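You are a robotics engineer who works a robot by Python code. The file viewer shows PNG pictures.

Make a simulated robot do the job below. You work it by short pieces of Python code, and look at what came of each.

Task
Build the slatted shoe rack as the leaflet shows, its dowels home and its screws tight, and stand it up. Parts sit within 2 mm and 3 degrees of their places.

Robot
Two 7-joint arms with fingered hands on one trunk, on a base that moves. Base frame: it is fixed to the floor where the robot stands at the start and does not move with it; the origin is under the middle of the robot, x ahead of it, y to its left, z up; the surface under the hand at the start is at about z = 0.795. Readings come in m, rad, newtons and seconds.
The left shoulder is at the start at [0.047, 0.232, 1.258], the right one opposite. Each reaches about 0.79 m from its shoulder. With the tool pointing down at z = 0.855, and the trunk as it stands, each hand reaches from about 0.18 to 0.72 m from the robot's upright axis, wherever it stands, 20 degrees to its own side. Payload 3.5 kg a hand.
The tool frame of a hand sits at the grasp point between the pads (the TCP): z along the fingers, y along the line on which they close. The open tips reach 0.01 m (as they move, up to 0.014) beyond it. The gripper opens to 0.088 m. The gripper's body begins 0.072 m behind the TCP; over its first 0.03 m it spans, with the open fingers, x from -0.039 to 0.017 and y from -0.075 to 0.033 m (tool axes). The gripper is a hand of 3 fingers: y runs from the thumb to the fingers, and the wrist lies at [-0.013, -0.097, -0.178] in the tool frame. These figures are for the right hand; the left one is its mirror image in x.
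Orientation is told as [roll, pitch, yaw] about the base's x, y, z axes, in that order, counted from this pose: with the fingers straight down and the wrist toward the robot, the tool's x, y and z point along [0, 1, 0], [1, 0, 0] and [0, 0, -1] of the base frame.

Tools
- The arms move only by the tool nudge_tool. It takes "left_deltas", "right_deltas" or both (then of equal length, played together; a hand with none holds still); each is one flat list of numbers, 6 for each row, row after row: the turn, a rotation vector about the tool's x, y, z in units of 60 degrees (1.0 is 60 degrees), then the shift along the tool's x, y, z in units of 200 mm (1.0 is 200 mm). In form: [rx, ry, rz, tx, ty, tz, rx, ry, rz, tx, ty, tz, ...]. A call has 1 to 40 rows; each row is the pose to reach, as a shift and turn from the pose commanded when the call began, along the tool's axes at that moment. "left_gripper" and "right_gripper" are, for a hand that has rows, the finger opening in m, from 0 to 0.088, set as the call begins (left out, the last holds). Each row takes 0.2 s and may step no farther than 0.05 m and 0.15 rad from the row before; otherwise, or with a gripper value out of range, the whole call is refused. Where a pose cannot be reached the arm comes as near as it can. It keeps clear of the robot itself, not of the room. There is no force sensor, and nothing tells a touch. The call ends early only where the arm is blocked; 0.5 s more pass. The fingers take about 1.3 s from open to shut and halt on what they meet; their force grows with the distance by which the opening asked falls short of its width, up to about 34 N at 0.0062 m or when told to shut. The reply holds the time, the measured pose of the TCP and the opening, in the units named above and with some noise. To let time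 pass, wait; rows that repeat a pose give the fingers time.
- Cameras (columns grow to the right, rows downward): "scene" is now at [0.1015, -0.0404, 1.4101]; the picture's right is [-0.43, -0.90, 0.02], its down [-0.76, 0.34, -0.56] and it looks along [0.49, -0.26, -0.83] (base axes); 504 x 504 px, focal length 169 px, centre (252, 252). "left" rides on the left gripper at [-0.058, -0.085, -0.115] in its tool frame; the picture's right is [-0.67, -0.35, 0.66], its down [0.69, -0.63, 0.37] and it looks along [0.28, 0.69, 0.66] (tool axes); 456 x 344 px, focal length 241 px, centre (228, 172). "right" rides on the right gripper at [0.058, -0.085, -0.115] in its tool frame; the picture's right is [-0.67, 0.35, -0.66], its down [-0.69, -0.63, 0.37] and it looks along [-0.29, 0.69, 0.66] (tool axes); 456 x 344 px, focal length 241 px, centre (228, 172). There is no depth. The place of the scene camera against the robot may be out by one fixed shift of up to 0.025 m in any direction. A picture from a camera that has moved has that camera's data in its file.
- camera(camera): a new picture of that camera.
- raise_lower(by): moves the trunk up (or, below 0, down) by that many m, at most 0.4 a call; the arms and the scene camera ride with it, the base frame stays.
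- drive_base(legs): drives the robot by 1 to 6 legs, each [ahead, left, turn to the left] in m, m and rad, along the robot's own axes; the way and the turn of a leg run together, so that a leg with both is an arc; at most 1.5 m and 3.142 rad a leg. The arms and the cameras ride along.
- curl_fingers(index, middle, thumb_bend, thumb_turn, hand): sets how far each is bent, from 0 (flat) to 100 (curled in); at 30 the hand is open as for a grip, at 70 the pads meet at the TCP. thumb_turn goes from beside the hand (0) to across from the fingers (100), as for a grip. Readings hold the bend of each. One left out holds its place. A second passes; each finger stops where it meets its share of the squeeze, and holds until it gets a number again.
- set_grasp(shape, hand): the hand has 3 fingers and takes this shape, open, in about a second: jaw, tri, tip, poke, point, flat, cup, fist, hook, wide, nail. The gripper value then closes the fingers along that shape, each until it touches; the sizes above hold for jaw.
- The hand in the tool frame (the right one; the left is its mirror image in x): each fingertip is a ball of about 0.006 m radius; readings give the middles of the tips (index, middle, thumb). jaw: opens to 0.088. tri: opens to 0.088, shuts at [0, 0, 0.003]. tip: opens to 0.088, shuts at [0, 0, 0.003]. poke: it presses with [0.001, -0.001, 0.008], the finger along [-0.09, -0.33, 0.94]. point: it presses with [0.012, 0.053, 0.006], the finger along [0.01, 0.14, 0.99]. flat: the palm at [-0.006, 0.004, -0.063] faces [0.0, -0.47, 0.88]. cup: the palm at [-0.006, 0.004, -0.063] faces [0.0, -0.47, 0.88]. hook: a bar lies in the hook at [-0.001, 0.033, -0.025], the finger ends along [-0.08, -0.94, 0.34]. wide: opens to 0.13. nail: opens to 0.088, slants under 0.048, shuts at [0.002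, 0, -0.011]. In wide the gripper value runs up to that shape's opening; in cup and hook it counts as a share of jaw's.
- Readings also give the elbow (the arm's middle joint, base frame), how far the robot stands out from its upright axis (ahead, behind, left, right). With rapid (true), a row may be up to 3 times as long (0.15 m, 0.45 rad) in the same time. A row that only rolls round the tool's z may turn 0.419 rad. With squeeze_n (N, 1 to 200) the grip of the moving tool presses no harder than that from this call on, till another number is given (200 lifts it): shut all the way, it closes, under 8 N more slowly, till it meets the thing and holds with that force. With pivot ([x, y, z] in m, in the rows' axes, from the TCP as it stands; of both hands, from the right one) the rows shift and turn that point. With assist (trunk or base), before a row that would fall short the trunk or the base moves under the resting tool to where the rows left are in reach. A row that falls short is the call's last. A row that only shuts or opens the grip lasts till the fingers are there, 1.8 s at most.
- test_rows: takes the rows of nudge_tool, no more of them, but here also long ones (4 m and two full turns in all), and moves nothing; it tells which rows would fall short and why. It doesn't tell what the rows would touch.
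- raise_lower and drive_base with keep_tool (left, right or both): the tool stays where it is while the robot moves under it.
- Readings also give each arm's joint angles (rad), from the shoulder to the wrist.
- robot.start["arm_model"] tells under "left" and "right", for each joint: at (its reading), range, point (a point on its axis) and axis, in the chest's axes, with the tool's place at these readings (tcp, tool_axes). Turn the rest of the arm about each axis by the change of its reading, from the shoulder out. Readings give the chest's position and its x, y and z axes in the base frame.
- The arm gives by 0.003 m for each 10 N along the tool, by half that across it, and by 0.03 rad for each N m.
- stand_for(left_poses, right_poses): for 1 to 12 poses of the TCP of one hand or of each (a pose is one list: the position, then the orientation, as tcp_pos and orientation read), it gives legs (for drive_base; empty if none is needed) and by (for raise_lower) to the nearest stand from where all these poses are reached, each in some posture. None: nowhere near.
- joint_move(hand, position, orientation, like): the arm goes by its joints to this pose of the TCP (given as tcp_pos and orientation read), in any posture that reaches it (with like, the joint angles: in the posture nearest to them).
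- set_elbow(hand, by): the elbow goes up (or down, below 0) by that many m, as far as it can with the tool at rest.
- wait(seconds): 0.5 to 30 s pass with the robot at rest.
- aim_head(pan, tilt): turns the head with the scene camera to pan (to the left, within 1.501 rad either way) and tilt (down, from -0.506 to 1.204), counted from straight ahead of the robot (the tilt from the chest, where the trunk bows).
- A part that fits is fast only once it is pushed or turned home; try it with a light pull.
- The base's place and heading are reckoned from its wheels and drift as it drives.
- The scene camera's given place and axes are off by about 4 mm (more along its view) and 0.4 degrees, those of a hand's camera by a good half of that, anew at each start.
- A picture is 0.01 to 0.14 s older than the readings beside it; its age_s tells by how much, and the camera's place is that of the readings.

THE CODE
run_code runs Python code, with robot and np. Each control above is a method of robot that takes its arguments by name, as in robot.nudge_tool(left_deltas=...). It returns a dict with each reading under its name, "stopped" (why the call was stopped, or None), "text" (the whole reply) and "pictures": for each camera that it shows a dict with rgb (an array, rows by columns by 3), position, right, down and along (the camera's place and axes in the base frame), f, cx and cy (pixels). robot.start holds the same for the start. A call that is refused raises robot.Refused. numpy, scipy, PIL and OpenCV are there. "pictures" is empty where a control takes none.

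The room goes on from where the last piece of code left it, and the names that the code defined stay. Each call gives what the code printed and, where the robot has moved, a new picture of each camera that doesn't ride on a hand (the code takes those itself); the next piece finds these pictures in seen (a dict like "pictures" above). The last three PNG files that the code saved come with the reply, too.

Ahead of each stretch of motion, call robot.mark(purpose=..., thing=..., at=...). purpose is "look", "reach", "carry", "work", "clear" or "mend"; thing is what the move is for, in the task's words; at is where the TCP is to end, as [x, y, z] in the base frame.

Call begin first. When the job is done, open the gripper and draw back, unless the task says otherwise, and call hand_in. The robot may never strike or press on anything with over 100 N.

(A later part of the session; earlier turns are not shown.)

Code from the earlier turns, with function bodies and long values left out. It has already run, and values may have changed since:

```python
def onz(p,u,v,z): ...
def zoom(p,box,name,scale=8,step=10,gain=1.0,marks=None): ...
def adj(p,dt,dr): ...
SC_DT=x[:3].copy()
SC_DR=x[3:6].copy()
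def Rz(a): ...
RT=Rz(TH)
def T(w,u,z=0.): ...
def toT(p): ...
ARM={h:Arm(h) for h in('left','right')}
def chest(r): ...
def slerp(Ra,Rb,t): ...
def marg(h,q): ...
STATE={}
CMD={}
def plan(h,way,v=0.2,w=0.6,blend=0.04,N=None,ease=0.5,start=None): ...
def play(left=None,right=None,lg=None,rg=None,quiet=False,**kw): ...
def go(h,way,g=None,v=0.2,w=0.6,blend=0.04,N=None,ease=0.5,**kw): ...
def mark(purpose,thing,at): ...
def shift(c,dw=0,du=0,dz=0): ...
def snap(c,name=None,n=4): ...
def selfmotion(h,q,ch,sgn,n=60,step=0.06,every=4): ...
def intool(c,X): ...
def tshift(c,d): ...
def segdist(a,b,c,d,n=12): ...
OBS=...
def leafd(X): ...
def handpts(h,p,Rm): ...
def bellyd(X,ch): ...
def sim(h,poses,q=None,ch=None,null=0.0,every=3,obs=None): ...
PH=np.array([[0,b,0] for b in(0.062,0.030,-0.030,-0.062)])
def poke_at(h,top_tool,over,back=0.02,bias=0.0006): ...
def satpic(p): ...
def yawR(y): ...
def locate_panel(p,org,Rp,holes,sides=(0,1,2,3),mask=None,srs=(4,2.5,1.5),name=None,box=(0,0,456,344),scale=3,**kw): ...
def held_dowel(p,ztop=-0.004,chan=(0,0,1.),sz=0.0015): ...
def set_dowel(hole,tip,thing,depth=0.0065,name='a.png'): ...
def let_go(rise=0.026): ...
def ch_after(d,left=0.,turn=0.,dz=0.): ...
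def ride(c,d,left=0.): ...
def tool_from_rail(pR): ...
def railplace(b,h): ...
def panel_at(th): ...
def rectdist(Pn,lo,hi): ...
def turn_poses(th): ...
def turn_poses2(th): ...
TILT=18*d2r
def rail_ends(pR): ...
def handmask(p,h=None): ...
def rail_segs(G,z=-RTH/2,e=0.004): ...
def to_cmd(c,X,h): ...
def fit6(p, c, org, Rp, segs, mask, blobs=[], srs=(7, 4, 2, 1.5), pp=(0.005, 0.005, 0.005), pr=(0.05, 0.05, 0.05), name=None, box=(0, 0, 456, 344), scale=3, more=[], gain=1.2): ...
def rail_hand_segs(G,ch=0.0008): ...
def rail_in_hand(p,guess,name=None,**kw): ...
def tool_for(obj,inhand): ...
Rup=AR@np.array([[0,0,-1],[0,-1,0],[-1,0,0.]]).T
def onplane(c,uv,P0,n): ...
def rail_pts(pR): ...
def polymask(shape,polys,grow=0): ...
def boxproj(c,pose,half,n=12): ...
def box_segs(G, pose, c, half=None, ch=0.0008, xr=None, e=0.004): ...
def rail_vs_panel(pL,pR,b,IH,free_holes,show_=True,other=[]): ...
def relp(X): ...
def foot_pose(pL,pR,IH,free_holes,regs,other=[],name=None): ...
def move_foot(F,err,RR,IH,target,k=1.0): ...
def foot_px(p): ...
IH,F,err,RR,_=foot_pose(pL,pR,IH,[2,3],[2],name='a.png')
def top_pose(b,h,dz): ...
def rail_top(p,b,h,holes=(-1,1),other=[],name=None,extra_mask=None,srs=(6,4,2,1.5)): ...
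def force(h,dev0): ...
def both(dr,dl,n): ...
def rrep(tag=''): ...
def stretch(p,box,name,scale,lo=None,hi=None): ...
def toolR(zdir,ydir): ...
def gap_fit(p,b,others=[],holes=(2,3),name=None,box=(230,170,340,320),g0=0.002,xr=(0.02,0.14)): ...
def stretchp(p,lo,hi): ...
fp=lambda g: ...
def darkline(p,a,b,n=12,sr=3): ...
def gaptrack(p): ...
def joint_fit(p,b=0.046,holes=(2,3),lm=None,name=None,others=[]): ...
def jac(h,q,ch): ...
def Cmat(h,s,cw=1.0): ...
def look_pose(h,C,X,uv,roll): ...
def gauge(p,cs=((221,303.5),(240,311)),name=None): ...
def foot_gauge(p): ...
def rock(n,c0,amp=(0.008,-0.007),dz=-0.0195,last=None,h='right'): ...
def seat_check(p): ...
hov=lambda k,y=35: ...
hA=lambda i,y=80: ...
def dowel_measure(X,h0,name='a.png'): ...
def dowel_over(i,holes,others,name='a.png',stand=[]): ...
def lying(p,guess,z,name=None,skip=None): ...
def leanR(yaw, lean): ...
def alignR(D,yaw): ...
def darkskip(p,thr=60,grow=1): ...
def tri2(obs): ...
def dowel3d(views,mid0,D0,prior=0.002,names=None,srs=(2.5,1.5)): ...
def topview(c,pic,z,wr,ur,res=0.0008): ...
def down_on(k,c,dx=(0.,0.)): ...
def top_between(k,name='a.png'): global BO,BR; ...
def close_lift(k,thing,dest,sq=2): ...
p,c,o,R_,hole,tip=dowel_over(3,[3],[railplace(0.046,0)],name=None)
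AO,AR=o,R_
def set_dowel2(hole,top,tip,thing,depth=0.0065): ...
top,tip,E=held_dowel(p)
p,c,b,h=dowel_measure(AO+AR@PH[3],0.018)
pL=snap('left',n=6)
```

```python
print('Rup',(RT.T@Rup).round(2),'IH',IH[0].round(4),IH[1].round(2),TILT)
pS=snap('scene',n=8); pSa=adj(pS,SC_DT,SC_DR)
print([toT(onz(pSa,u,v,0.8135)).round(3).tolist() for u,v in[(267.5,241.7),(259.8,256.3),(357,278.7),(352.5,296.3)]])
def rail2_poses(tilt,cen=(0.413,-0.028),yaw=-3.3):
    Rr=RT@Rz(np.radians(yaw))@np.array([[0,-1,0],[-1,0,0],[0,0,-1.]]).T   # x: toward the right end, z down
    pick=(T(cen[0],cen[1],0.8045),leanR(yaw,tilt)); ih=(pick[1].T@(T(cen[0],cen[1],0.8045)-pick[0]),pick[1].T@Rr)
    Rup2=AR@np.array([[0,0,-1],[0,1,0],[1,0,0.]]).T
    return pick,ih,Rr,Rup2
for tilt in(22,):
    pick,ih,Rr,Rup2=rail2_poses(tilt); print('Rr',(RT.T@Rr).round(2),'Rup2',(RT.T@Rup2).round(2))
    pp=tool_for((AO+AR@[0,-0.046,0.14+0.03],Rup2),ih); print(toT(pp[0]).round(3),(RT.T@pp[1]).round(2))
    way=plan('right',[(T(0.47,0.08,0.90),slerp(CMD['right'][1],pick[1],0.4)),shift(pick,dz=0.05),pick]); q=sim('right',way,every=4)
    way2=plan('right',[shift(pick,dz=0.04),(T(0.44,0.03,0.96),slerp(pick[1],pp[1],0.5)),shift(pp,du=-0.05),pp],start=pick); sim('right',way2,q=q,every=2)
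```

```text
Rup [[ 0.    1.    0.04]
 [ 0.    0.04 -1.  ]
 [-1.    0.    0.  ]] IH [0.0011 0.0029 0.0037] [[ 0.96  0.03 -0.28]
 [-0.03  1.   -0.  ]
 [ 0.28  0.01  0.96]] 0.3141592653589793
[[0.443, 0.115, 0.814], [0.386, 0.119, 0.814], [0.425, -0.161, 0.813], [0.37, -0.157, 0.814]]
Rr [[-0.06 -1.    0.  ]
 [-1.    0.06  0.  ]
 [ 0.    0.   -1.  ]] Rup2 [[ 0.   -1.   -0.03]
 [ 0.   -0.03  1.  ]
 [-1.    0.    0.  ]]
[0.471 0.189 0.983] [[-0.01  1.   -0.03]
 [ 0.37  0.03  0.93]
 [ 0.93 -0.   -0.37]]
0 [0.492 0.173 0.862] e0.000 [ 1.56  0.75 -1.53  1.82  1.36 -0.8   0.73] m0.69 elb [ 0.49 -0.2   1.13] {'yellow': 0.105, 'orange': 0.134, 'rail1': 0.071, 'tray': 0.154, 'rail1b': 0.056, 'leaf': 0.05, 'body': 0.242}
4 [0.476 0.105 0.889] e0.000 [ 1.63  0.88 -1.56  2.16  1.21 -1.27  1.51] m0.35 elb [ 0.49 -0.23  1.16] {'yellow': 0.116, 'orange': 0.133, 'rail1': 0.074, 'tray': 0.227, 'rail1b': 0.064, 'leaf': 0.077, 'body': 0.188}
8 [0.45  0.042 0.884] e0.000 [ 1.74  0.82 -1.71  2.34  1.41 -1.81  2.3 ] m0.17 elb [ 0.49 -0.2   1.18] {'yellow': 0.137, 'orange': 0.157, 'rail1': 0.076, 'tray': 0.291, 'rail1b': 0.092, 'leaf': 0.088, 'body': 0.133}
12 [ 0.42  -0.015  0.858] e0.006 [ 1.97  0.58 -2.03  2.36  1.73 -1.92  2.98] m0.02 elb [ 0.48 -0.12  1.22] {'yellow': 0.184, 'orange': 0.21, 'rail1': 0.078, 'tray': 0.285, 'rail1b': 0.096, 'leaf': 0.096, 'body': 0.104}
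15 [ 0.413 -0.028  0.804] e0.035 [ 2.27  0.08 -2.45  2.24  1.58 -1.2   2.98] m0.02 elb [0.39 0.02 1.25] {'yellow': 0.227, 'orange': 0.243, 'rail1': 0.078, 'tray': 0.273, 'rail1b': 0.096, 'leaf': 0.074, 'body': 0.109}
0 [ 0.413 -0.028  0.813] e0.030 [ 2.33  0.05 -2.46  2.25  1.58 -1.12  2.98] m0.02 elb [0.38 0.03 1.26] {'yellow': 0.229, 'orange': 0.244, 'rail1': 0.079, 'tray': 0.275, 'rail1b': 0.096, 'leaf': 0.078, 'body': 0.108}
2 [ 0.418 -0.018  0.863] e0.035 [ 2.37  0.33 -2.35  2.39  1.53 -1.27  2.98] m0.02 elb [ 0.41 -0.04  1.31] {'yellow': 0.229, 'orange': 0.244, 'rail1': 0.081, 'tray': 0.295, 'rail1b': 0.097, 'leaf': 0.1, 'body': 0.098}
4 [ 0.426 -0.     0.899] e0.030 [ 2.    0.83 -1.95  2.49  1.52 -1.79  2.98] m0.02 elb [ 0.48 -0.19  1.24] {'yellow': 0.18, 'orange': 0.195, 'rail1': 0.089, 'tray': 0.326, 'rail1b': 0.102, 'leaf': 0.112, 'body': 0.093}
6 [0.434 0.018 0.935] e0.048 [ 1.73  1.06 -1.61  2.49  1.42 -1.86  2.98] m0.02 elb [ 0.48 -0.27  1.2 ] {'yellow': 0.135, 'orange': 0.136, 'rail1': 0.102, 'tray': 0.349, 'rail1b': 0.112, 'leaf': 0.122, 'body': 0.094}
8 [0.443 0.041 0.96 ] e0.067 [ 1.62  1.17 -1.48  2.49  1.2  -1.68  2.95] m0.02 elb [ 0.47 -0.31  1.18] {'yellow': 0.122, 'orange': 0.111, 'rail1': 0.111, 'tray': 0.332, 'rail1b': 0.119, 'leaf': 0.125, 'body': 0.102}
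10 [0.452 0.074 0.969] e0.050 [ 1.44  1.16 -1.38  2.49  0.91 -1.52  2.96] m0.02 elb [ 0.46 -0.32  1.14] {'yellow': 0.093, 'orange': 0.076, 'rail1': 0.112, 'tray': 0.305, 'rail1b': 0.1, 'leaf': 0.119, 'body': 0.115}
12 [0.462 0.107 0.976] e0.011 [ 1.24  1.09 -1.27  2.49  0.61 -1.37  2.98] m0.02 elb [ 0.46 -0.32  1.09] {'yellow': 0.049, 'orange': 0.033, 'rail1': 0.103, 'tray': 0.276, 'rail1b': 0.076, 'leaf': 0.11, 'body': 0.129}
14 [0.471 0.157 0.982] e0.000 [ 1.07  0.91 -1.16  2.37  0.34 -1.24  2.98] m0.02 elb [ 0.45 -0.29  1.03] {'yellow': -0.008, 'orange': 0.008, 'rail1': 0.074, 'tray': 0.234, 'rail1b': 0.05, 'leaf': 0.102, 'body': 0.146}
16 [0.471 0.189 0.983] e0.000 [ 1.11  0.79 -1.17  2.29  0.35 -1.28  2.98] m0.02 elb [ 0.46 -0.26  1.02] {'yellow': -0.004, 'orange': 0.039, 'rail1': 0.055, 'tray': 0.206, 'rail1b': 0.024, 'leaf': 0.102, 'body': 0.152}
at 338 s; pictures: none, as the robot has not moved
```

```python
Rr=RT@Rz(np.radians(-3.3))@np.array([[0,1,0],[1,0,0],[0,0,-1.]]).T; r2=(T(0.413,-0.028,0.8045+0.002),Rr); pickL=tool_from_rail(r2); print(toT(pickL[0]),(RT.T@pickL[1]).round(2))
ih0=(pickL[1].T@(r2[0]-pickL[0]),pickL[1].T@Rr); pp=tool_for(railplace(-0.046,0.03),ih0); print(toT(pp[0]).round(3),(RT.T@pp[1]).round(2))
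obsL={k:OBS[k] for k in('tray','rail1','rail1b','yellow')}
hovL=shift(pickL,dz=0.05)
plL=plan('left',[(T(0.285,0.19,0.90),slerp(CMD['left'][1],pickL[1],0.35)),(T(0.33,0.05,0.90),slerp(CMD['left'][1],pickL[1],0.8)),hovL],v=0.2,blend=0.05); qL=sim('left',plL,every=2,obs=obsL)
carry=[shift(pickL,dz=0.05),(T(0.44,-0.01,0.98),leanR(-2,-12)),(T(0.49,0.08,1.075),leanR(0,0)),(T(0.50,0.23,1.075),leanR(1,25)),(T(0.485,0.215,1.01),leanR(2,62)),pp]
plC=plan('left',carry,start=pickL,v=0.18,w=0.55,blend=0.05); print(len(plC)); sim('left',plC,q=qL,every=2,obs=obsL)
```

```text
[ 0.41294664 -0.02892551  0.80935317] [[ 0.05  1.    0.02]
 [ 0.95 -0.06  0.31]
 [ 0.31  0.   -0.95]]
[0.471 0.192 0.983] [[-0.01  1.    0.04]
 [ 0.31  0.04 -0.95]
 [-0.95  0.   -0.31]]
0 [0.299 0.262 0.866] e0.000 [-0.44  0.81 -0.32  2.33  0.2   0.06  1.71] m0.19 elb [-0.15  0.42  0.94] {'tray': 0.036, 'rail1': 0.071, 'rail1b': 0.098, 'yellow': 0.529, 'leaf': 0.221, 'body': 0.124}
2 [0.295 0.241 0.876] e0.000 [-0.43  0.85 -0.34  2.46  0.19 -0.19  1.71] m0.05 elb [-0.15  0.43  0.95] {'tray': 0.059, 'rail1': 0.059, 'rail1b': 0.091, 'yellow': 0.509, 'leaf': 0.226, 'body': 0.107}
4 [0.29  0.213 0.889] e0.084 [-0.38  0.86 -0.38  2.49  0.27 -0.57  1.64] m0.02 elb [-0.14  0.44  0.95] {'tray': 0.096, 'rail1': 0.048, 'rail1b': 0.086, 'yellow': 0.483, 'leaf': 0.236, 'body': 0.071}
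6 [0.29  0.181 0.898] e0.161 [-0.36  0.6  -0.43  2.49  0.49 -1.09  1.35] m0.02 elb [-0.13  0.38  0.9 ] {'tray': 0.137, 'rail1': 0.031, 'rail1b': 0.067, 'yellow': 0.452, 'leaf': 0.239, 'body': 0.041}
8 [0.3   0.143 0.9  ] e0.142 [-0.4  -0.04 -0.61  2.49  0.46 -1.65  0.88] m0.02 elb [-0.09  0.19  0.86] {'tray': 0.182, 'rail1': 0.011, 'rail1b': 0.05, 'yellow': 0.413, 'leaf': 0.232, 'body': 0.024}
10 [0.313 0.103 0.9  ] e0.063 [-0.48 -0.38 -0.89  2.49  0.06 -1.73  0.56] m0.02 elb [-0.06  0.09  0.89] {'tray': 0.232, 'rail1': 0.035, 'rail1b': 0.06, 'yellow': 0.37, 'leaf': 0.219, 'body': 0.003}
12 [0.329 0.062 0.898] e0.001 [-0.19 -0.38 -1.02  2.41 -0.09 -1.99  0.81] m0.02 elb [0.   0.11 0.87] {'tray': 0.286, 'rail1': 0.069, 'rail1b': 0.09, 'yellow': 0.307, 'leaf': 0.201, 'body': 0.007}
14 [0.366 0.016 0.882] e0.004 [ 0.21 -0.38 -1.02  2.08  0.1  -2.31  1.17] m0.02 elb [0.09 0.14 0.86] {'tray': 0.254, 'rail1': 0.127, 'rail1b': 0.133, 'yellow': 0.229, 'leaf': 0.159, 'body': 0.031}
16 [ 0.408 -0.024  0.862] e0.005 [ 0.59 -0.38 -1.    1.71  0.44 -2.5   1.5 ] m0.02 elb [0.18 0.15 0.88] {'tray': 0.2, 'rail1': 0.105, 'rail1b': 0.139, 'yellow': 0.161, 'leaf': 0.11, 'body': 0.074}
17 [ 0.413 -0.029  0.859] e0.002 [ 0.66 -0.38 -1.01  1.66  0.51 -2.52  1.56] m0.02 elb [0.19 0.15 0.89] {'tray': 0.194, 'rail1': 0.095, 'rail1b': 0.131, 'yellow': 0.153, 'leaf': 0.104, 'body': 0.081}
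23
0 [ 0.413 -0.029  0.816] e0.000 [ 0.68 -0.3  -1.08  1.6   0.5  -2.39  1.6 ] m0.10 elb [0.2  0.17 0.88] {'tray': 0.173, 'rail1': 0.086, 'rail1b': 0.122, 'yellow': 0.153, 'leaf': 0.082, 'body': 0.087}
2 [ 0.416 -0.027  0.87 ] e0.002 [ 0.69 -0.38 -0.98  1.68  0.57 -2.57  1.59] m0.02 elb [0.2  0.15 0.89] {'tray': 0.191, 'rail1': 0.089, 'rail1b': 0.125, 'yellow': 0.154, 'leaf': 0.106, 'body': 0.083}
4 [ 0.431 -0.016  0.938] e0.040 [ 0.8  -0.38 -0.81  1.75  0.82 -2.84  1.72] m0.02 elb [0.22 0.16 0.91] {'tray': 0.181, 'rail1': 0.063, 'rail1b': 0.097, 'yellow': 0.172, 'leaf': 0.128, 'body': 0.086}
6 [0.451 0.01  1.   ] e0.104 [ 0.84 -0.38 -0.53  1.83  0.71 -2.84  1.5 ] m0.02 elb [0.24 0.16 0.92] {'tray': 0.174, 'rail1': 0.028, 'rail1b': 0.055, 'yellow': 0.224, 'leaf': 0.141, 'body': 0.101}
8 [0.476 0.055 1.048] e0.138 [ 1.03 -0.38 -0.17  1.9   0.69 -2.84  1.33] m0.02 elb [0.27 0.17 0.95] {'tray': 0.17, 'rail1': -0.025, 'rail1b': -0.004, 'yellow': 0.297, 'leaf': 0.144, 'body': 0.143}
10 [0.492 0.117 1.074] e0.188 [ 1.26 -0.38  0.29  2.03  0.66 -2.84  1.11] m0.02 elb [0.31 0.17 1.  ] {'tray': 0.184, 'rail1': -0.039, 'rail1b': -0.002, 'yellow': 0.383, 'leaf': 0.143, 'body': 0.188}
12 [0.497 0.188 1.075] e0.264 [ 1.67 -0.38  1.02  2.23  0.52 -2.84  0.7 ] m0.02 elb [0.34 0.17 1.09] {'tray': 0.244, 'rail1': -0.042, 'rail1b': -0.006, 'yellow': 0.399, 'leaf': 0.138, 'body': 0.223}
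14 [0.497 0.222 1.064] e0.190 [ 1.92 -0.38  1.56  2.17  0.55 -2.84  0.52] m0.02 elb [0.34 0.15 1.14] {'tray': 0.234, 'rail1': -0.008, 'rail1b': 0.015, 'yellow': 0.403, 'leaf': 0.131, 'body': 0.241}
16 [0.493 0.223 1.044] e0.001 [ 2.51 -0.38  2.54  2.05 -0.24 -2.09 -0.39] m0.02 elb [0.29 0.1  1.25] {'tray': 0.21, 'rail1': 0.058, 'rail1b': 0.055, 'yellow': 0.414, 'leaf': 0.122, 'body': 0.249}
18 [0.487 0.217 1.022] e0.000 [ 2.37 -0.37  2.55  2.06  0.09 -2.36 -0.18] m0.02 elb [0.31 0.11 1.23] {'tray': 0.173, 'rail1': 0.027, 'rail1b': 0.041, 'yellow': 0.407, 'leaf': 0.113, 'body': 0.256}
20 [0.478 0.203 0.996] e0.019 [ 2.22 -0.38  2.55  2.06  0.56 -2.71  0.16] m0.02 elb [0.32 0.13 1.19] {'tray': 0.121, 'rail1': -0.004, 'rail1b': 0.017, 'yellow': 0.398, 'leaf': 0.105, 'body': 0.257}
22 [0.471 0.192 0.983] e0.048 [ 2.19 -0.38  2.55  2.06  0.77 -2.84  0.3 ] m0.02 elb [0.32 0.13 1.18] {'tray': 0.097, 'rail1': -0.009, 'rail1b': 0.013, 'yellow': 0.397, 'leaf': 0.103, 'body': 0.253}
at 338 s; pictures: none, as the robot has not moved
```

```python
def simq(h,poses,q,ch=None,obs=None):
    A=ARM[h]; ch=ch or chest(STATE); obs=OBS if obs is None else obs; worst={'e':0,'m':9}; 
    for p_,Rm in poses:
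        q,e=A.ik(p_,Rm,ch,q,null=0); _,_,P_,_=A.fk(q,ch); hp=handpts(h,p_,Rm)
        caps=[(P_[1],P_[3],0.06),(P_[3],P_[5],0.05)]+[(a,a,r_) for a,r_ in hp]
        dd={k:min(segdist(a,b,o[0],o[1])-r_-o[2] for a,b,r_ in caps) for k,o in obs.items()}; dd['leaf']=min(leafd(a)-r_ for a,r_ in hp); dd['body']=min(bellyd(a,ch)-r_ for a,r_ in hp); dd['m']=marg(h,q)
        worst['e']=max(worst['e'],e)
        for k,v in dd.items(): worst[k]=min(worst.get(k,9),v)
    return q,{k:round(float(v),3) for k,v in worst.items()},toT(P_[3]).round(2)
obsR={k:OBS[k] for k in('yellow','orange','rail1b')}
ch=chest(STATE); q0=np.array(STATE['right_joint angles']); qs=selfmotion('right',q0,ch,+1,n=22,every=0)
for i in(0,10,20):
  print('elbow',toT(ARM['right'].fk(qs[i],ch)[2][3]).round(2))
  for offs,tilt in((0.04,0),(0.04,12),(0.0,0)):
    pick,ih,Rr_,Rup2=rail2_poses(tilt); pick=(pick[0]-Rr_[:,0]*offs,pick[1]); ih=(pick[1].T@(T(0.413,-0.028,0.8045)-pick[0]),ih[1]); pp=tool_for((AO+AR@[0,-0.046,0.14+0.03],Rup2),ih)
    q,w1,e1=simq('right',plan('right',[(T(0.47,0.08,0.90),slerp(CMD['right'][1],pick[1],0.4)),shift(pick,dz=0.05),pick]),qs[i],obs=obsR)
    q,w2,e2=simq('right',plan('right',[shift(pick,dz=0.04),(T(0.45,0.06,0.97+offs),slerp(pick[1],pp[1],0.5)),shift(pp,du=-0.05),pp,shift(pp,dz=-0.03)],start=pick),q,obs=obsR)
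    print('  ',offs,tilt,w1,e1,'|',w2,e2)
```

```text
elbow [ 0.49 -0.19  1.13]
   0.04 0 {'e': 0.063, 'm': 0.02, 'yellow': -0.048, 'orange': 0.018, 'rail1b': 0.056, 'leaf': 0.05, 'body': 0.094} [ 0.39 -0.27  0.92] | {'e': 0.06, 'm': 0.02, 'yellow': -0.065, 'orange': 0.001, 'rail1b': 0.026, 'leaf': 0.078, 'body': 0.09} [ 0.21 -0.16  0.83]
   0.04 12 {'e': 0.061, 'm': 0.02, 'yellow': 0.109, 'orange': 0.128, 'rail1b': 0.055, 'leaf': 0.05, 'body': 0.106} [ 0.48 -0.09  1.19] | {'e': 0.059, 'm': 0.02, 'yellow': -0.058, 'orange': -0.035, 'rail1b': 0.025, 'leaf': 0.077, 'body': 0.095} [ 0.4  -0.26  0.93]
   0.0 0 {'e': 0.026, 'm': 0.02, 'yellow': -0.06, 'orange': -0.024, 'rail1b': 0.056, 'leaf': 0.05, 'body': 0.085} [ 0.39 -0.31  0.95] | {'e': 0.054, 'm': 0.02, 'yellow': -0.054, 'orange': -0.023, 'rail1b': 0.026, 'leaf': 0.079, 'body': 0.086} [ 0.2  -0.18  0.82]
elbow [ 0.49 -0.16  1.2 ]
   0.04 0 {'e': 0.063, 'm': 0.02, 'yellow': -0.048, 'orange': 0.018, 'rail1b': 0.056, 'leaf': 0.05, 'body': 0.094} [ 0.39 -0.27  0.92] | {'e': 0.06, 'm': 0.02, 'yellow': -0.065, 'orange': 0.001, 'rail1b': 0.026, 'leaf': 0.078, 'body': 0.09} [ 0.21 -0.16  0.83]
   0.04 12 {'e': 0.061, 'm': 0.02, 'yellow': 0.155, 'orange': 0.171, 'rail1b': 0.055, 'leaf': 0.05, 'body': 0.106} [ 0.48 -0.09  1.19] | {'e': 0.059, 'm': 0.02, 'yellow': -0.058, 'orange': -0.035, 'rail1b': 0.025, 'leaf': 0.077, 'body': 0.095} [ 0.4  -0.26  0.93]
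   0.0 0 {'e': 0.027, 'm': 0.02, 'yellow': -0.06, 'orange': -0.024, 'rail1b': 0.056, 'leaf': 0.05, 'body': 0.085} [ 0.4  -0.31  0.95] | {'e': 0.054, 'm': 0.02, 'yellow': -0.054, 'orange': -0.023, 'rail1b': 0.026, 'leaf': 0.079, 'body': 0.086} [ 0.2  -0.18  0.82]
elbow [ 0.47 -0.12  1.25]
   0.04 0 {'e': 0.063, 'm': 0.02, 'yellow': -0.048, 'orange': 0.018, 'rail1b': 0.056, 'leaf': 0.05, 'body': 0.094} [ 0.39 -0.27  0.92] | {'e': 0.06, 'm': 0.02, 'yellow': -0.065, 'orange': 0.001, 'rail1b': 0.026, 'leaf': 0.078, 'body': 0.09} [ 0.21 -0.16  0.83]
   0.04 12 {'e': 0.061, 'm': 0.02, 'yellow': 0.182, 'orange': 0.198, 'rail1b': 0.055, 'leaf': 0.05, 'body': 0.106} [ 0.48 -0.09  1.19] | {'e': 0.059, 'm': 0.02, 'yellow': -0.058, 'orange': -0.035, 'rail1b': 0.025, 'leaf': 0.077, 'body': 0.095} [ 0.4  -0.26  0.93]
   0.0 0 {'e': 0.027, 'm': 0.02, 'yellow': -0.059, 'orange': -0.024, 'rail1b': 0.056, 'leaf': 0.05, 'body': 0.085} [ 0.4  -0.31  0.95] | {'e': 0.054, 'm': 0.02, 'yellow': -0.054, 'orange': -0.023, 'rail1b': 0.026, 'leaf': 0.079, 'body': 0.086} [ 0.2  -0.18  0.82]
at 338 s; pictures: none, as the robot has not moved
```

```python
OBS['r1top']=(AO+AR@[0,0.02,0.272],AO+AR@[0,0.072,0.272],0.012); obsL={k:OBS[k] for k in('tray','rail1','rail1b','r1top','yellow')}
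over=[(T(0.40,0.295,0.96),leanR(18,62)),(T(0.485,0.26,1.055),leanR(0,20)),(T(0.49,0.10,1.06),leanR(-3,-2)),(T(0.44,-0.01,0.96),leanR(-3,-14)),hovL]
plL=plan('left',over,v=0.23,w=0.65,blend=0.06); print(len(plL)); qL=sim('left',plL,every=2,obs=obsL)
carry=[shift(pickL,dz=0.05),(T(0.44,-0.01,0.97),leanR(-2,-12)),(T(0.49,0.09,1.065),leanR(0,0)),(T(0.495,0.24,1.06),leanR(1,25)),(T(0.48,0.215,1.005),leanR(2,62)),pp]
plC=plan('left',carry,start=pickL,v=0.18,w=0.55,blend=0.05); print(len(plC)); sim('left',plC,q=qL,every=2,obs=obsL)
```

```text
21
0 [0.305 0.267 0.87 ] e0.000 [-0.41  0.84 -0.32  2.33  0.22  0.05  1.73] m0.19 elb [-0.14  0.43  0.95] {'tray': 0.029, 'rail1': 0.071, 'rail1b': 0.097, 'r1top': 0.207, 'yellow': 0.532, 'leaf': 0.217, 'body': 0.133}
2 [0.347 0.279 0.91 ] e0.000 [-0.16  1.12 -0.31  2.39  0.4  -0.19  1.91] m0.12 elb [-0.08  0.51  0.99] {'tray': 0.025, 'rail1': 0.068, 'rail1b': 0.079, 'r1top': 0.171, 'yellow': 0.539, 'leaf': 0.197, 'body': 0.177}
4 [0.395 0.288 0.957] e0.000 [ 0.39  1.49 -0.57  2.37  0.71 -0.28  1.97] m0.14 elb [0.02 0.57 1.09] {'tray': 0.077, 'rail1': 0.083, 'rail1b': 0.076, 'r1top': 0.127, 'yellow': 0.545, 'leaf': 0.179, 'body': 0.212}
6 [0.429 0.283 0.992] e0.000 [ 1.08  1.57 -1.04  2.32  1.22 -0.45  1.65] m0.19 elb [0.08 0.57 1.16] {'tray': 0.133, 'rail1': 0.092, 'rail1b': 0.074, 'r1top': 0.096, 'yellow': 0.54, 'leaf': 0.163, 'body': 0.222}
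8 [0.457 0.271 1.024] e0.000 [ 1.39  1.45 -1.12  2.23  1.55 -0.8   1.49] m0.29 elb [0.13 0.56 1.18] {'tray': 0.171, 'rail1': 0.076, 'rail1b': 0.074, 'r1top': 0.075, 'yellow': 0.531, 'leaf': 0.15, 'body': 0.226}
10 [0.48  0.241 1.05 ] e0.000 [ 1.63  1.25 -1.18  2.12  1.68 -1.16  1.52] m0.39 elb [0.19 0.53 1.2 ] {'tray': 0.211, 'rail1': 0.066, 'rail1b': 0.05, 'r1top': 0.046, 'yellow': 0.507, 'leaf': 0.14, 'body': 0.224}
12 [0.488 0.159 1.058] e0.000 [ 1.88  0.92 -1.3   2.05  1.7  -1.47  1.78] m0.46 elb [0.27 0.46 1.23] {'tray': 0.275, 'rail1': 0.063, 'rail1b': 0.027, 'r1top': 0.022, 'yellow': 0.414, 'leaf': 0.138, 'body': 0.195}
14 [0.477 0.073 1.034] e0.000 [ 2.06  0.57 -1.43  1.94  1.74 -1.65  2.01] m0.57 elb [0.32 0.35 1.26] {'tray': 0.297, 'rail1': 0.071, 'rail1b': 0.075, 'r1top': 0.078, 'yellow': 0.304, 'leaf': 0.136, 'body': 0.147}
16 [0.448 0.009 0.974] e0.000 [ 2.13  0.26 -1.55  1.84  1.74 -1.73  2.22] m0.66 elb [0.34 0.26 1.25] {'tray': 0.306, 'rail1': 0.056, 'rail1b': 0.067, 'r1top': 0.062, 'yellow': 0.208, 'leaf': 0.131, 'body': 0.1}
18 [ 0.422 -0.022  0.895] e0.000 [ 2.09  0.01 -1.68  1.73  1.68 -1.76  2.35] m0.41 elb [0.34 0.2  1.21] {'tray': 0.3, 'rail1': 0.031, 'rail1b': 0.046, 'r1top': 0.037, 'yellow': 0.157, 'leaf': 0.113, 'body': 0.084}
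20 [ 0.413 -0.029  0.859] e0.000 [ 2.04 -0.08 -1.74  1.68  1.65 -1.75  2.39] m0.33 elb [0.34 0.18 1.18] {'tray': 0.294, 'rail1': 0.019, 'rail1b': 0.036, 'r1top': 0.023, 'yellow': 0.153, 'leaf': 0.104, 'body': 0.081}
43
0 [ 0.413 -0.029  0.816] e0.000 [ 1.96 -0.14 -1.82  1.62  1.56 -1.71  2.4 ] m0.26 elb [0.34 0.17 1.15] {'tray': 0.28, 'rail1': -0.008, 'rail1b': 0.012, 'r1top': -0.002, 'yellow': 0.153, 'leaf': 0.082, 'body': 0.087}
2 [ 0.417 -0.026  0.871] e0.000 [ 2.06 -0.04 -1.72  1.71  1.65 -1.75  2.38] m0.36 elb [0.34 0.18 1.19] {'tray': 0.296, 'rail1': 0.021, 'rail1b': 0.038, 'r1top': 0.026, 'yellow': 0.155, 'leaf': 0.106, 'body': 0.083}
4 [ 0.433 -0.014  0.94 ] e0.000 [ 2.13  0.13 -1.6   1.79  1.73 -1.75  2.31] m0.53 elb [0.34 0.22 1.23] {'tray': 0.306, 'rail1': 0.049, 'rail1b': 0.062, 'r1top': 0.055, 'yellow': 0.174, 'leaf': 0.127, 'body': 0.088}
6 [0.455 0.02  0.998] e0.000 [ 2.13  0.35 -1.51  1.87  1.76 -1.71  2.2 ] m0.64 elb [0.34 0.28 1.26] {'tray': 0.306, 'rail1': 0.066, 'rail1b': 0.075, 'r1top': 0.072, 'yellow': 0.233, 'leaf': 0.137, 'body': 0.107}
8 [0.479 0.07  1.044] e0.000 [ 2.07  0.58 -1.42  1.92  1.76 -1.65  2.05] m0.59 elb [0.32 0.35 1.26] {'tray': 0.299, 'rail1': 0.078, 'rail1b': 0.083, 'r1top': 0.086, 'yellow': 0.308, 'leaf': 0.139, 'body': 0.15}
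10 [0.492 0.136 1.063] e0.000 [ 1.91  0.86 -1.3   2.02  1.71 -1.5   1.87] m0.50 elb [0.28 0.44 1.24] {'tray': 0.281, 'rail1': 0.071, 'rail1b': 0.042, 'r1top': 0.038, 'yellow': 0.397, 'leaf': 0.138, 'body': 0.192}
12 [0.494 0.206 1.06 ] e0.000 [ 1.68  1.12 -1.16  2.07  1.69 -1.24  1.62] m0.45 elb [0.23 0.51 1.2 ] {'tray': 0.243, 'rail1': 0.073, 'rail1b': 0.036, 'r1top': 0.032, 'yellow': 0.476, 'leaf': 0.133, 'body': 0.226}
14 [0.492 0.231 1.048] e0.000 [ 1.48  1.24 -1.07  2.07  1.69 -0.98  1.44] m0.44 elb [0.19 0.53 1.17] {'tray': 0.216, 'rail1': 0.078, 'rail1b': 0.056, 'r1top': 0.051, 'yellow': 0.499, 'leaf': 0.128, 'body': 0.242}
16 [0.487 0.227 1.03 ] e0.000 [ 1.31  1.26 -1.02  2.08  1.66 -0.73  1.36] m0.43 elb [0.17 0.55 1.14] {'tray': 0.193, 'rail1': 0.074, 'rail1b': 0.055, 'r1top': 0.053, 'yellow': 0.491, 'leaf': 0.12, 'body': 0.248}
18 [0.48  0.214 1.005] e0.000 [ 1.17  1.24 -1.01  2.11  1.56 -0.56  1.36] m0.41 elb [0.16 0.55 1.11] {'tray': 0.16, 'rail1': 0.059, 'rail1b': 0.044, 'r1top': 0.056, 'yellow': 0.476, 'leaf': 0.112, 'body': 0.248}
20 [0.479 0.211 1.002] e0.000 [ 1.3   1.22 -1.07  2.14  1.46 -0.8   1.54] m0.37 elb [0.18 0.54 1.13] {'tray': 0.183, 'rail1': 0.037, 'rail1b': 0.031, 'r1top': 0.035, 'yellow': 0.473, 'leaf': 0.114, 'body': 0.233}
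22 [0.478 0.209 1.   ] e0.000 [ 1.44  1.16 -1.13  2.17  1.45 -1.05  1.66] m0.35 elb [0.2  0.53 1.15] {'tray': 0.2, 'rail1': 0.019, 'rail1b': 0.011, 'r1top': 0.017, 'yellow': 0.471, 'leaf': 0.116, 'body': 0.222}
24 [0.477 0.207 0.998] e0.000 [ 1.58  1.09 -1.22  2.17  1.48 -1.3   1.76] m0.34 elb [0.23 0.51 1.17] {'tray': 0.2, 'rail1': 0.011, 'rail1b': 0.002, 'r1top': 0.008, 'yellow': 0.45, 'leaf': 0.117, 'body': 0.206}
26 [0.476 0.205 0.996] e0.000 [ 1.71  0.99 -1.32  2.16  1.53 -1.54  1.85] m0.35 elb [0.26 0.48 1.19] {'tray': 0.201, 'rail1': 0.018, 'rail1b': -0.004, 'r1top': -0.005, 'yellow': 0.419, 'leaf': 0.117, 'body': 0.19}
28 [0.476 0.203 0.994] e0.000 [ 1.83  0.87 -1.42  2.13  1.61 -1.74  1.94] m0.38 elb [0.28 0.45 1.21] {'tray': 0.201, 'rail1': 0.015, 'rail1b': -0.016, 'r1top': -0.018, 'yellow': 0.388, 'leaf': 0.116, 'body': 0.178}
30 [0.475 0.201 0.992] e0.000 [ 1.95  0.74 -1.54  2.08  1.7  -1.92  2.02] m0.43 elb [0.31 0.41 1.24] {'tray': 0.202, 'rail1': 0.013, 'rail1b': -0.01, 'r1top': -0.013, 'yellow': 0.359, 'leaf': 0.115, 'body': 0.168}
32 [0.474 0.199 0.991] e0.000 [ 2.05  0.6  -1.66  2.02  1.81 -2.07  2.09] m0.50 elb [0.32 0.36 1.25] {'tray': 0.203, 'rail1': 0.013, 'rail1b': 0.009, 'r1top': 0.004, 'yellow': 0.334, 'leaf': 0.112, 'body': 0.16}
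34 [0.474 0.196 0.989] e0.000 [ 2.13  0.45 -1.78  1.94  1.92 -2.2   2.14] m0.57 elb [0.33 0.31 1.26] {'tray': 0.204, 'rail1': 0.015, 'rail1b': 0.015, 'r1top': 0.021, 'yellow': 0.315, 'leaf': 0.109, 'body': 0.155}
36 [0.473 0.194 0.987] e0.000 [ 2.2   0.29 -1.89  1.85  2.03 -2.3   2.17] m0.57 elb [0.34 0.26 1.26] {'tray': 0.204, 'rail1': 0.019, 'rail1b': 0.02, 'r1top': 0.024, 'yellow': 0.278, 'leaf': 0.105, 'body': 0.152}
38 [0.472 0.192 0.985] e0.000 [ 2.25  0.13 -2.01  1.77  2.14 -2.38  2.17] m0.48 elb [0.33 0.22 1.26] {'tray': 0.205, 'rail1': 0.025, 'rail1b': 0.023, 'r1top': 0.029, 'yellow': 0.249, 'leaf': 0.1, 'body': 0.152}
40 [0.471 0.19  0.983] e0.000 [ 2.27 -0.02 -2.13  1.68  2.24 -2.46  2.16] m0.38 elb [0.33 0.17 1.24] {'tray': 0.206, 'rail1': 0.031, 'rail1b': 0.025, 'r1top': 0.033, 'yellow': 0.231, 'leaf': 0.096, 'body': 0.155}
42 [0.471 0.189 0.983] e0.000 [ 2.28 -0.09 -2.18  1.64  2.28 -2.49  2.15] m0.32 elb [0.33 0.16 1.23] {'tray': 0.206, 'rail1': 0.033, 'rail1b': 0.026, 'r1top': 0.036, 'yellow': 0.226, 'leaf': 0.094, 'body': 0.157}
at 338 s; pictures: none, as the robot has not moved
```

```python
ch0=chest(robot.start); chU=(np.array([0.0391,0.001,1.2348]),np.array([[0.9982,0,0.0593],[0,1,0],[-0.0593,0,0.9982]]).T); print(ch0[1].round(3),chU[1].round(3),chest(STATE)[1].round(3))
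chU=(chU[0],ch0[1].copy())
ppL=tool_for(railplace(-0.046,0.03),ih0)
def upq(h):
    q=np.array(STATE[h+'_joint angles']); c0=chest(STATE)
    for f in np.linspace(0,1,8)[1:]: q,e=ARM[h].ik(CMD[h][0]+[0,0,0.1*f],CMD[h][1],(c0[0]+(chU[0]-c0[0])*f,slerp(c0[1],chU[1],f)),q,null=0)
    return q
over=[(T(0.42,0.29,1.01),leanR(15,55)),(T(0.485,0.25,1.06),leanR(0,18)),(T(0.49,0.10,1.06),leanR(-3,-2)),(T(0.44,-0.01,0.96),leanR(-3,-14)),hovL,pickL]
plL=plan('left',over,v=0.23,w=0.65,blend=0.06,start=shift(CMD['left'],dz=0.1)); qL=sim('left',plL,q=upq('left'),ch=chU,every=3,obs=obsL)
carry=[shift(pickL,dz=0.05),(T(0.44,-0.01,0.97),leanR(-2,-12)),(T(0.49,0.09,1.065),leanR(0,0)),(T(0.495,0.24,1.06),leanR(1,25)),(T(0.48,0.215,1.005),leanR(2,62)),ppL]
plC=plan('left',carry,start=pickL,v=0.18,w=0.55,blend=0.05); print(len(plC)); sim('left',plC,q=qL,ch=chU,every=3,obs=obsL)
parkR=(T(0.565,-0.25,0.98),yawR(38)); print('right')
qR=sim('right',plan('right',[(T(0.50,-0.03,0.965),yawR(60)),parkR],start=shift(CMD['right'],dz=0.1)),q=upq('right'),ch=chU,every=3,obs=obsR)
for k in('d6','d7','d8'): print(k,simq('right',plan('right',[hov(k),shift(hov(k),dz=-0.025)],start=parkR),qR,ch=chU,obs=obsR))
```

```text
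[[ 0.998  0.     0.059]
 [ 0.     1.    -0.001]
 [-0.059  0.001  0.998]] [[ 0.998  0.    -0.059]
 [ 0.     1.     0.   ]
 [ 0.059  0.     0.998]] [[ 0.987  0.     0.162]
 [-0.     1.     0.001]
 [-0.162 -0.001  0.987]]
0 [0.305 0.266 0.967] e0.000 [-0.37  0.84 -0.38  2.24  0.24  0.03  1.76] m0.28 elb [-0.15  0.43  1.04] {'tray': 0.085, 'rail1': 0.07, 'rail1b': 0.096, 'r1top': 0.123, 'yellow': 0.532, 'leaf': 0.261, 'body': 0.127}
3 [0.371 0.28  0.991] e0.000 [ 0.13  1.18 -0.6   2.22  0.46 -0.21  1.91] m0.29 elb [-0.03  0.53  1.11] {'tray': 0.105, 'rail1': 0.068, 'rail1b': 0.071, 'r1top': 0.105, 'yellow': 0.537, 'leaf': 0.216, 'body': 0.21}
6 [0.432 0.28  1.02 ] e0.000 [ 1.    1.36 -1.27  2.12  0.9  -0.33  1.74] m0.39 elb [0.08 0.55 1.23] {'tray': 0.161, 'rail1': 0.09, 'rail1b': 0.072, 'r1top': 0.089, 'yellow': 0.538, 'leaf': 0.174, 'body': 0.257}
9 [0.47  0.256 1.048] e0.000 [ 1.46  1.21 -1.52  2.05  1.26 -0.68  1.54] m0.47 elb [0.16 0.52 1.28] {'tray': 0.2, 'rail1': 0.074, 'rail1b': 0.06, 'r1top': 0.057, 'yellow': 0.52, 'leaf': 0.149, 'body': 0.266}
12 [0.488 0.157 1.06 ] e0.000 [ 1.74  0.8  -1.59  1.97  1.36 -1.17  1.79] m0.55 elb [0.26 0.43 1.32] {'tray': 0.278, 'rail1': 0.064, 'rail1b': 0.028, 'r1top': 0.024, 'yellow': 0.411, 'leaf': 0.139, 'body': 0.232}
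15 [0.462 0.038 1.004] e0.000 [ 1.86  0.27 -1.7   1.78  1.44 -1.49  2.12] m0.68 elb [0.32 0.28 1.31] {'tray': 0.351, 'rail1': 0.083, 'rail1b': 0.092, 'r1top': 0.09, 'yellow': 0.251, 'leaf': 0.134, 'body': 0.162}
18 [ 0.421 -0.023  0.89 ] e0.000 [ 1.74 -0.14 -1.87  1.49  1.41 -1.59  2.27] m0.26 elb [0.32 0.18 1.23] {'tray': 0.348, 'rail1': 0.057, 'rail1b': 0.076, 'r1top': 0.06, 'yellow': 0.157, 'leaf': 0.111, 'body': 0.114}
21 [ 0.413 -0.029  0.809] e0.000 [ 1.56 -0.29 -2.02  1.25  1.29 -1.5   2.24] m0.11 elb [0.3  0.15 1.17] {'tray': 0.313, 'rail1': 0.031, 'rail1b': 0.06, 'r1top': 0.033, 'yellow': 0.153, 'leaf': 0.079, 'body': 0.07}
23
0 [ 0.413 -0.029  0.816] e0.000 [ 1.58 -0.28 -2.01  1.28  1.3  -1.51  2.25] m0.12 elb [0.3  0.16 1.17] {'tray': 0.316, 'rail1': 0.033, 'rail1b': 0.061, 'r1top': 0.035, 'yellow': 0.153, 'leaf': 0.082, 'body': 0.072}
3 [ 0.424 -0.021  0.904] e0.000 [ 1.77 -0.11 -1.85  1.52  1.42 -1.59  2.27] m0.29 elb [0.32 0.19 1.24] {'tray': 0.353, 'rail1': 0.062, 'rail1b': 0.079, 'r1top': 0.066, 'yellow': 0.16, 'leaf': 0.116, 'body': 0.117}
6 [0.453 0.017 0.995] e0.000 [ 1.87  0.2  -1.71  1.74  1.46 -1.53  2.19] m0.60 elb [0.32 0.26 1.3 ] {'tray': 0.367, 'rail1': 0.088, 'rail1b': 0.098, 'r1top': 0.094, 'yellow': 0.228, 'leaf': 0.137, 'body': 0.149}
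9 [0.486 0.095 1.057] e0.000 [ 1.82  0.57 -1.61  1.88  1.43 -1.34  1.98] m0.63 elb [0.3  0.37 1.32] {'tray': 0.326, 'rail1': 0.088, 'rail1b': 0.07, 'r1top': 0.07, 'yellow': 0.344, 'leaf': 0.139, 'body': 0.207}
12 [0.494 0.199 1.061] e0.000 [ 1.58  0.99 -1.51  1.97  1.33 -0.93  1.64] m0.54 elb [0.22 0.48 1.29] {'tray': 0.248, 'rail1': 0.071, 'rail1b': 0.033, 'r1top': 0.028, 'yellow': 0.47, 'leaf': 0.134, 'body': 0.263}
15 [0.49  0.232 1.042] e0.000 [ 1.38  1.13 -1.46  1.92  1.41 -0.5   1.32] m0.60 elb [0.17 0.52 1.26] {'tray': 0.212, 'rail1': 0.077, 'rail1b': 0.057, 'r1top': 0.052, 'yellow': 0.498, 'leaf': 0.125, 'body': 0.288}
18 [0.483 0.219 1.015] e0.000 [ 1.12  1.1  -1.35  1.84  1.86 -0.21  0.74] m0.67 elb [0.16 0.52 1.2 ] {'tray': 0.166, 'rail1': 0.071, 'rail1b': 0.05, 'r1top': 0.057, 'yellow': 0.482, 'leaf': 0.114, 'body': 0.294}
21 [0.472 0.195 0.986] e0.000 [ 0.68  0.89 -0.94  1.74  2.2  -0.35  0.31] m0.67 elb [0.12 0.5  1.08] {'tray': 0.096, 'rail1': 0.059, 'rail1b': 0.029, 'r1top': 0.062, 'yellow': 0.455, 'leaf': 0.104, 'body': 0.271}
22 [0.471 0.192 0.983] e0.000 [ 0.65  0.86 -0.91  1.73  2.21 -0.36  0.29] m0.65 elb [0.12 0.49 1.08] {'tray': 0.091, 'rail1': 0.056, 'rail1b': 0.026, 'r1top': 0.062, 'yellow': 0.452, 'leaf': 0.103, 'body': 0.268}
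right
0 [0.493 0.17  0.961] e0.000 [ 1.48  0.69 -1.57  1.68  1.48 -0.71  0.52] m0.84 elb [ 0.46 -0.2   1.23] {'yellow': 0.2, 'orange': 0.208, 'rail1b': 0.058, 'leaf': 0.098, 'body': 0.256}
3 [0.496 0.074 0.963] e0.000 [ 1.41  0.99 -1.58  1.96  1.27 -0.73  0.78] m0.55 elb [ 0.45 -0.29  1.24] {'yellow': 0.185, 'orange': 0.177, 'rail1b': 0.105, 'leaf': 0.096, 'body': 0.229}
6 [ 0.504 -0.041  0.966] e0.000 [ 1.3   1.34 -1.58  2.16  1.15 -0.68  0.85] m0.35 elb [ 0.4  -0.38  1.26] {'yellow': 0.152, 'orange': 0.155, 'rail1b': 0.203, 'leaf': 0.09, 'body': 0.224}
9 [ 0.536 -0.151  0.973] e0.000 [ 1.27  1.62 -1.64  2.13  1.28 -0.51  0.64] m0.38 elb [ 0.34 -0.44  1.29] {'yellow': 0.119, 'orange': 0.13, 'rail1b': 0.32, 'leaf': 0.063, 'body': 0.268}
12 [ 0.563 -0.243  0.98 ] e0.000 [ 1.27  1.78 -1.7   2.    1.6  -0.41  0.28] m0.51 elb [ 0.3  -0.46  1.31] {'yellow': 0.096, 'orange': 0.109, 'rail1b': 0.405, 'leaf': 0.074, 'body': 0.321}
13 [ 0.565 -0.25   0.98 ] e0.000 [ 1.27  1.79 -1.7   1.99  1.63 -0.41  0.25] m0.53 elb [ 0.3  -0.46  1.31] {'yellow': 0.096, 'orange': 0.107, 'rail1b': 0.405, 'leaf': 0.078, 'body': 0.325}
d6 (array([ 0.91807609,  0.85138528, -1.21633812,  0.07994844,  2.84234   ,
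       -1.07064755, -1.09319256]), {'e': 0.009, 'm': 0.02, 'yellow': 0.068, 'orange': 0.042, 'rail1b': 0.389, 'leaf': 0.078, 'body': 0.331}, array([ 0.41, -0.3 ,  1.12]))
d7 (array([ 0.83175624,  1.01252   , -1.20190556,  0.35491   ,  2.80421737,
       -0.96682949, -1.06192681]), {'e': 0.025, 'm': 0.034, 'yellow': 0.09, 'orange': 0.035, 'rail1b': 0.403, 'leaf': 0.079, 'body': 0.331}, array([ 0.39, -0.35,  1.13]))
d8 (array([ 1.00063695,  0.84938105, -1.28968645,  0.54619648,  2.3700331 ,
       -0.68154048, -0.65426001]), {'e': 0.0, 'm': 0.492, 'yellow': 0.084, 'orange': 0.072, 'rail1b': 0.384, 'leaf': 0.049, 'body': 0.329}, array([ 0.42, -0.29,  1.13]))
at 338 s; pictures: none, as the robot has not moved
```

```python
ch=chest(STATE); over=[(T(0.40,0.295,0.96),leanR(18,62)),(T(0.485,0.26,1.055),leanR(0,20)),(T(0.49,0.10,1.06),leanR(-3,-2)),(T(0.44,-0.01,0.96),leanR(-3,-14)),hovL,pickL]
q0=np.array(STATE['left_joint angles']); qs=selfmotion('left',q0,ch,+1,n=40,every=0)
for i in(0,10,20,30,len(qs)-1):
    q,w1,e1=simq('left',plan('left',over,v=0.23,w=0.65,blend=0.06),qs[i],obs=obsL); q2,w2,e2=simq('left',plC,q,obs=obsL)
    print(toT(ARM['left'].fk(qs[i],ch)[2][3]).round(2),w1,e1,q.round(2),'|',w2,e2)
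q,w1,e1=simq('left',plan('left',over,v=0.23,w=0.65,blend=0.06),q0,obs=obsL); selfmotion('left',q,ch,+1,n=30,every=4);
```

```text
[-0.15  0.43  0.95] {'e': 0.0, 'm': 0.119, 'tray': 0.021, 'rail1': -0.018, 'rail1b': 0.004, 'r1top': -0.013, 'yellow': 0.153, 'leaf': 0.079, 'body': 0.083} [0.34 0.17 1.14] [ 1.92 -0.14 -1.82  1.6   1.54 -1.73  2.4 ] | {'e': 0.0, 'm': 0.269, 'tray': 0.091, 'rail1': -0.014, 'rail1b': 0.007, 'r1top': -0.008, 'yellow': 0.153, 'leaf': 0.082, 'body': 0.083} [0.14 0.54 1.04]
[-0.15  0.44  0.95] {'e': 0.0, 'm': 0.121, 'tray': 0.021, 'rail1': -0.054, 'rail1b': -0.017, 'r1top': -0.051, 'yellow': 0.153, 'leaf': 0.079, 'body': 0.083} [0.35 0.19 1.1 ] [ 1.76 -0.11 -1.72  1.61  1.49 -1.92  2.39] | {'e': 0.0, 'm': 0.299, 'tray': 0.071, 'rail1': -0.051, 'rail1b': -0.017, 'r1top': -0.047, 'yellow': 0.153, 'leaf': 0.082, 'body': 0.083} [0.13 0.51 0.96]
[-0.13  0.47  0.97] {'e': 0.0, 'm': 0.124, 'tray': 0.021, 'rail1': -0.049, 'rail1b': -0.017, 'r1top': -0.053, 'yellow': 0.153, 'leaf': 0.079, 'body': 0.083} [0.34 0.2  1.08] [ 1.67 -0.1  -1.67  1.61  1.46 -2.02  2.38] | {'e': 0.0, 'm': 0.309, 'tray': 0.056, 'rail1': -0.049, 'rail1b': -0.017, 'r1top': -0.053, 'yellow': 0.153, 'leaf': 0.082, 'body': 0.083} [0.12 0.47 0.92]
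[-0.09  0.51  1.  ] {'e': 0.07, 'm': 0.02, 'tray': 0.021, 'rail1': 0.063, 'rail1b': 0.027, 'r1top': 0.022, 'yellow': 0.153, 'leaf': 0.079, 'body': 0.083} [0.27 0.07 1.23] [ 2.52 -0.38 -2.12  1.59  1.75 -0.99  2.35] | {'e': 0.0, 'm': 0.036, 'tray': 0.096, 'rail1': 0.056, 'rail1b': 0.026, 'r1top': 0.024, 'yellow': 0.153, 'leaf': 0.082, 'body': 0.083} [0.16 0.55 1.09]
[-0.04  0.54  1.03] {'e': 0.07, 'm': 0.02, 'tray': 0.021, 'rail1': 0.063, 'rail1b': 0.027, 'r1top': 0.022, 'yellow': 0.153, 'leaf': 0.079, 'body': 0.083} [0.27 0.07 1.23] [ 2.52 -0.38 -2.12  1.59  1.75 -0.99  2.35] | {'e': 0.0, 'm': 0.036, 'tray': 0.096, 'rail1': 0.056, 'rail1b': 0.026, 'r1top': 0.024, 'yellow': 0.153, 'leaf': 0.082, 'body': 0.083} [0.16 0.55 1.09]
   [ 1.98 -0.16 -1.85  1.6   1.55 -1.66  2.4 ] [0.34 0.17 1.15]
   [ 2.12 -0.2  -1.93  1.6   1.6  -1.5   2.4 ] [0.33 0.15 1.18]
   [ 2.25 -0.25 -2.    1.6   1.64 -1.33  2.39] [0.32 0.12 1.2 ]
   [ 2.39 -0.32 -2.07  1.59  1.69 -1.16  2.38] [0.3  0.1  1.22]
   [ 2.52 -0.38 -2.12  1.59  1.75 -0.99  2.35] [0.28 0.07 1.23]
   [ 2.58 -0.38 -2.14  1.59  1.77 -0.93  2.33] [0.26 0.06 1.24]
   [ 2.58 -0.38 -2.14  1.59  1.78 -0.92  2.33] [0.26 0.06 1.24]
   [ 2.59 -0.38 -2.15  1.59  1.78 -0.92  2.33] [0.26 0.06 1.25]
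at 338 s; pictures: none, as the robot has not moved
```

```python
hiL=(T(0.42,-0.022,0.905),pickL[1])
plL=plan('left',over[:4]+[hiL],v=0.22,w=0.65,blend=0.06)
plR=plan('right',[(T(0.49,0.12,0.89),yawR(76)),(T(0.51,-0.05,0.94),yawR(58)),parkR],v=0.23,blend=0.05); print(len(plL),len(plR)); print(simq('right',plR,np.array(STATE['right_joint angles']),obs=obsR),simq('left',plL,q0,obs=obsL))
plR2=plR+[plR[-1]]*(len(plL)-len(plR)); print([round(float(min(np.linalg.norm(a-b)-ra-rb for a,ra in handpts('left',*pl_) for b,rb in handpts('right',*pr_))),3) for pl_,pr_ in zip(plL,plR2)])
mark('reach','far rail',pickL[0])
play(left=plL[:9],right=plR[:9],quiet=True) if False else None
play(left=plL,right=plR,lg=0.084)
pL=snap('left',n=6); zoom(pL,(0,0,456,344),'b.png',2,50,1.2)
```

```text
21 13
(array([ 1.52943281,  2.06905879, -1.57454056,  2.13597534,  1.98556794,
       -0.72801978,  0.16514559]), {'e': 0.0, 'm': 0.178, 'yellow': 0.095, 'orange': 0.097, 'rail1b': 0.058, 'leaf': 0.05, 'body': 0.199}, array([ 0.26, -0.46,  1.24])) (array([ 2.11956893,  0.01231775, -1.66907489,  1.73802   ,  1.7286701 ,
       -1.77595795,  2.34682315]), {'e': 0.0, 'm': 0.12, 'tray': 0.021, 'rail1': 0.047, 'rail1b': 0.022, 'r1top': 0.017, 'yellow': 0.158, 'leaf': 0.12, 'body': 0.08}, array([0.34, 0.19, 1.22]))
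[0.17, 0.166, 0.173, 0.195, 0.226, 0.26, 0.294, 0.33, 0.366, 0.4, 0.424, 0.414, 0.366, 0.313, 0.262, 0.22, 0.188, 0.166, 0.162, 0.171, 0.171]
left t=343.1 T [ 0.4192 -0.0216  0.9058] rpy [17.8 -0.1 -3.9] dev mm [-0.8  0.4  0.8] deg [-0.24 -0.04 -0.56] grip 0.0809 elb [0.34 0.2  1.21] q [ 2.08  0.03 -1.64  1.78  1.72 -1.84  2.37] 
right t=343.1 T [ 0.563  -0.2501  0.9809] rpy [ 0.   0.  37.9] dev mm [-2.  -0.1  0.9] deg [ 0.    0.   -0.14] grip 0.0131 elb [ 0.25 -0.47  1.24] q [ 1.51  2.08 -1.54  2.17  1.97 -0.74  0.2 ]
at 343 s; pictures: scene, b.png
```

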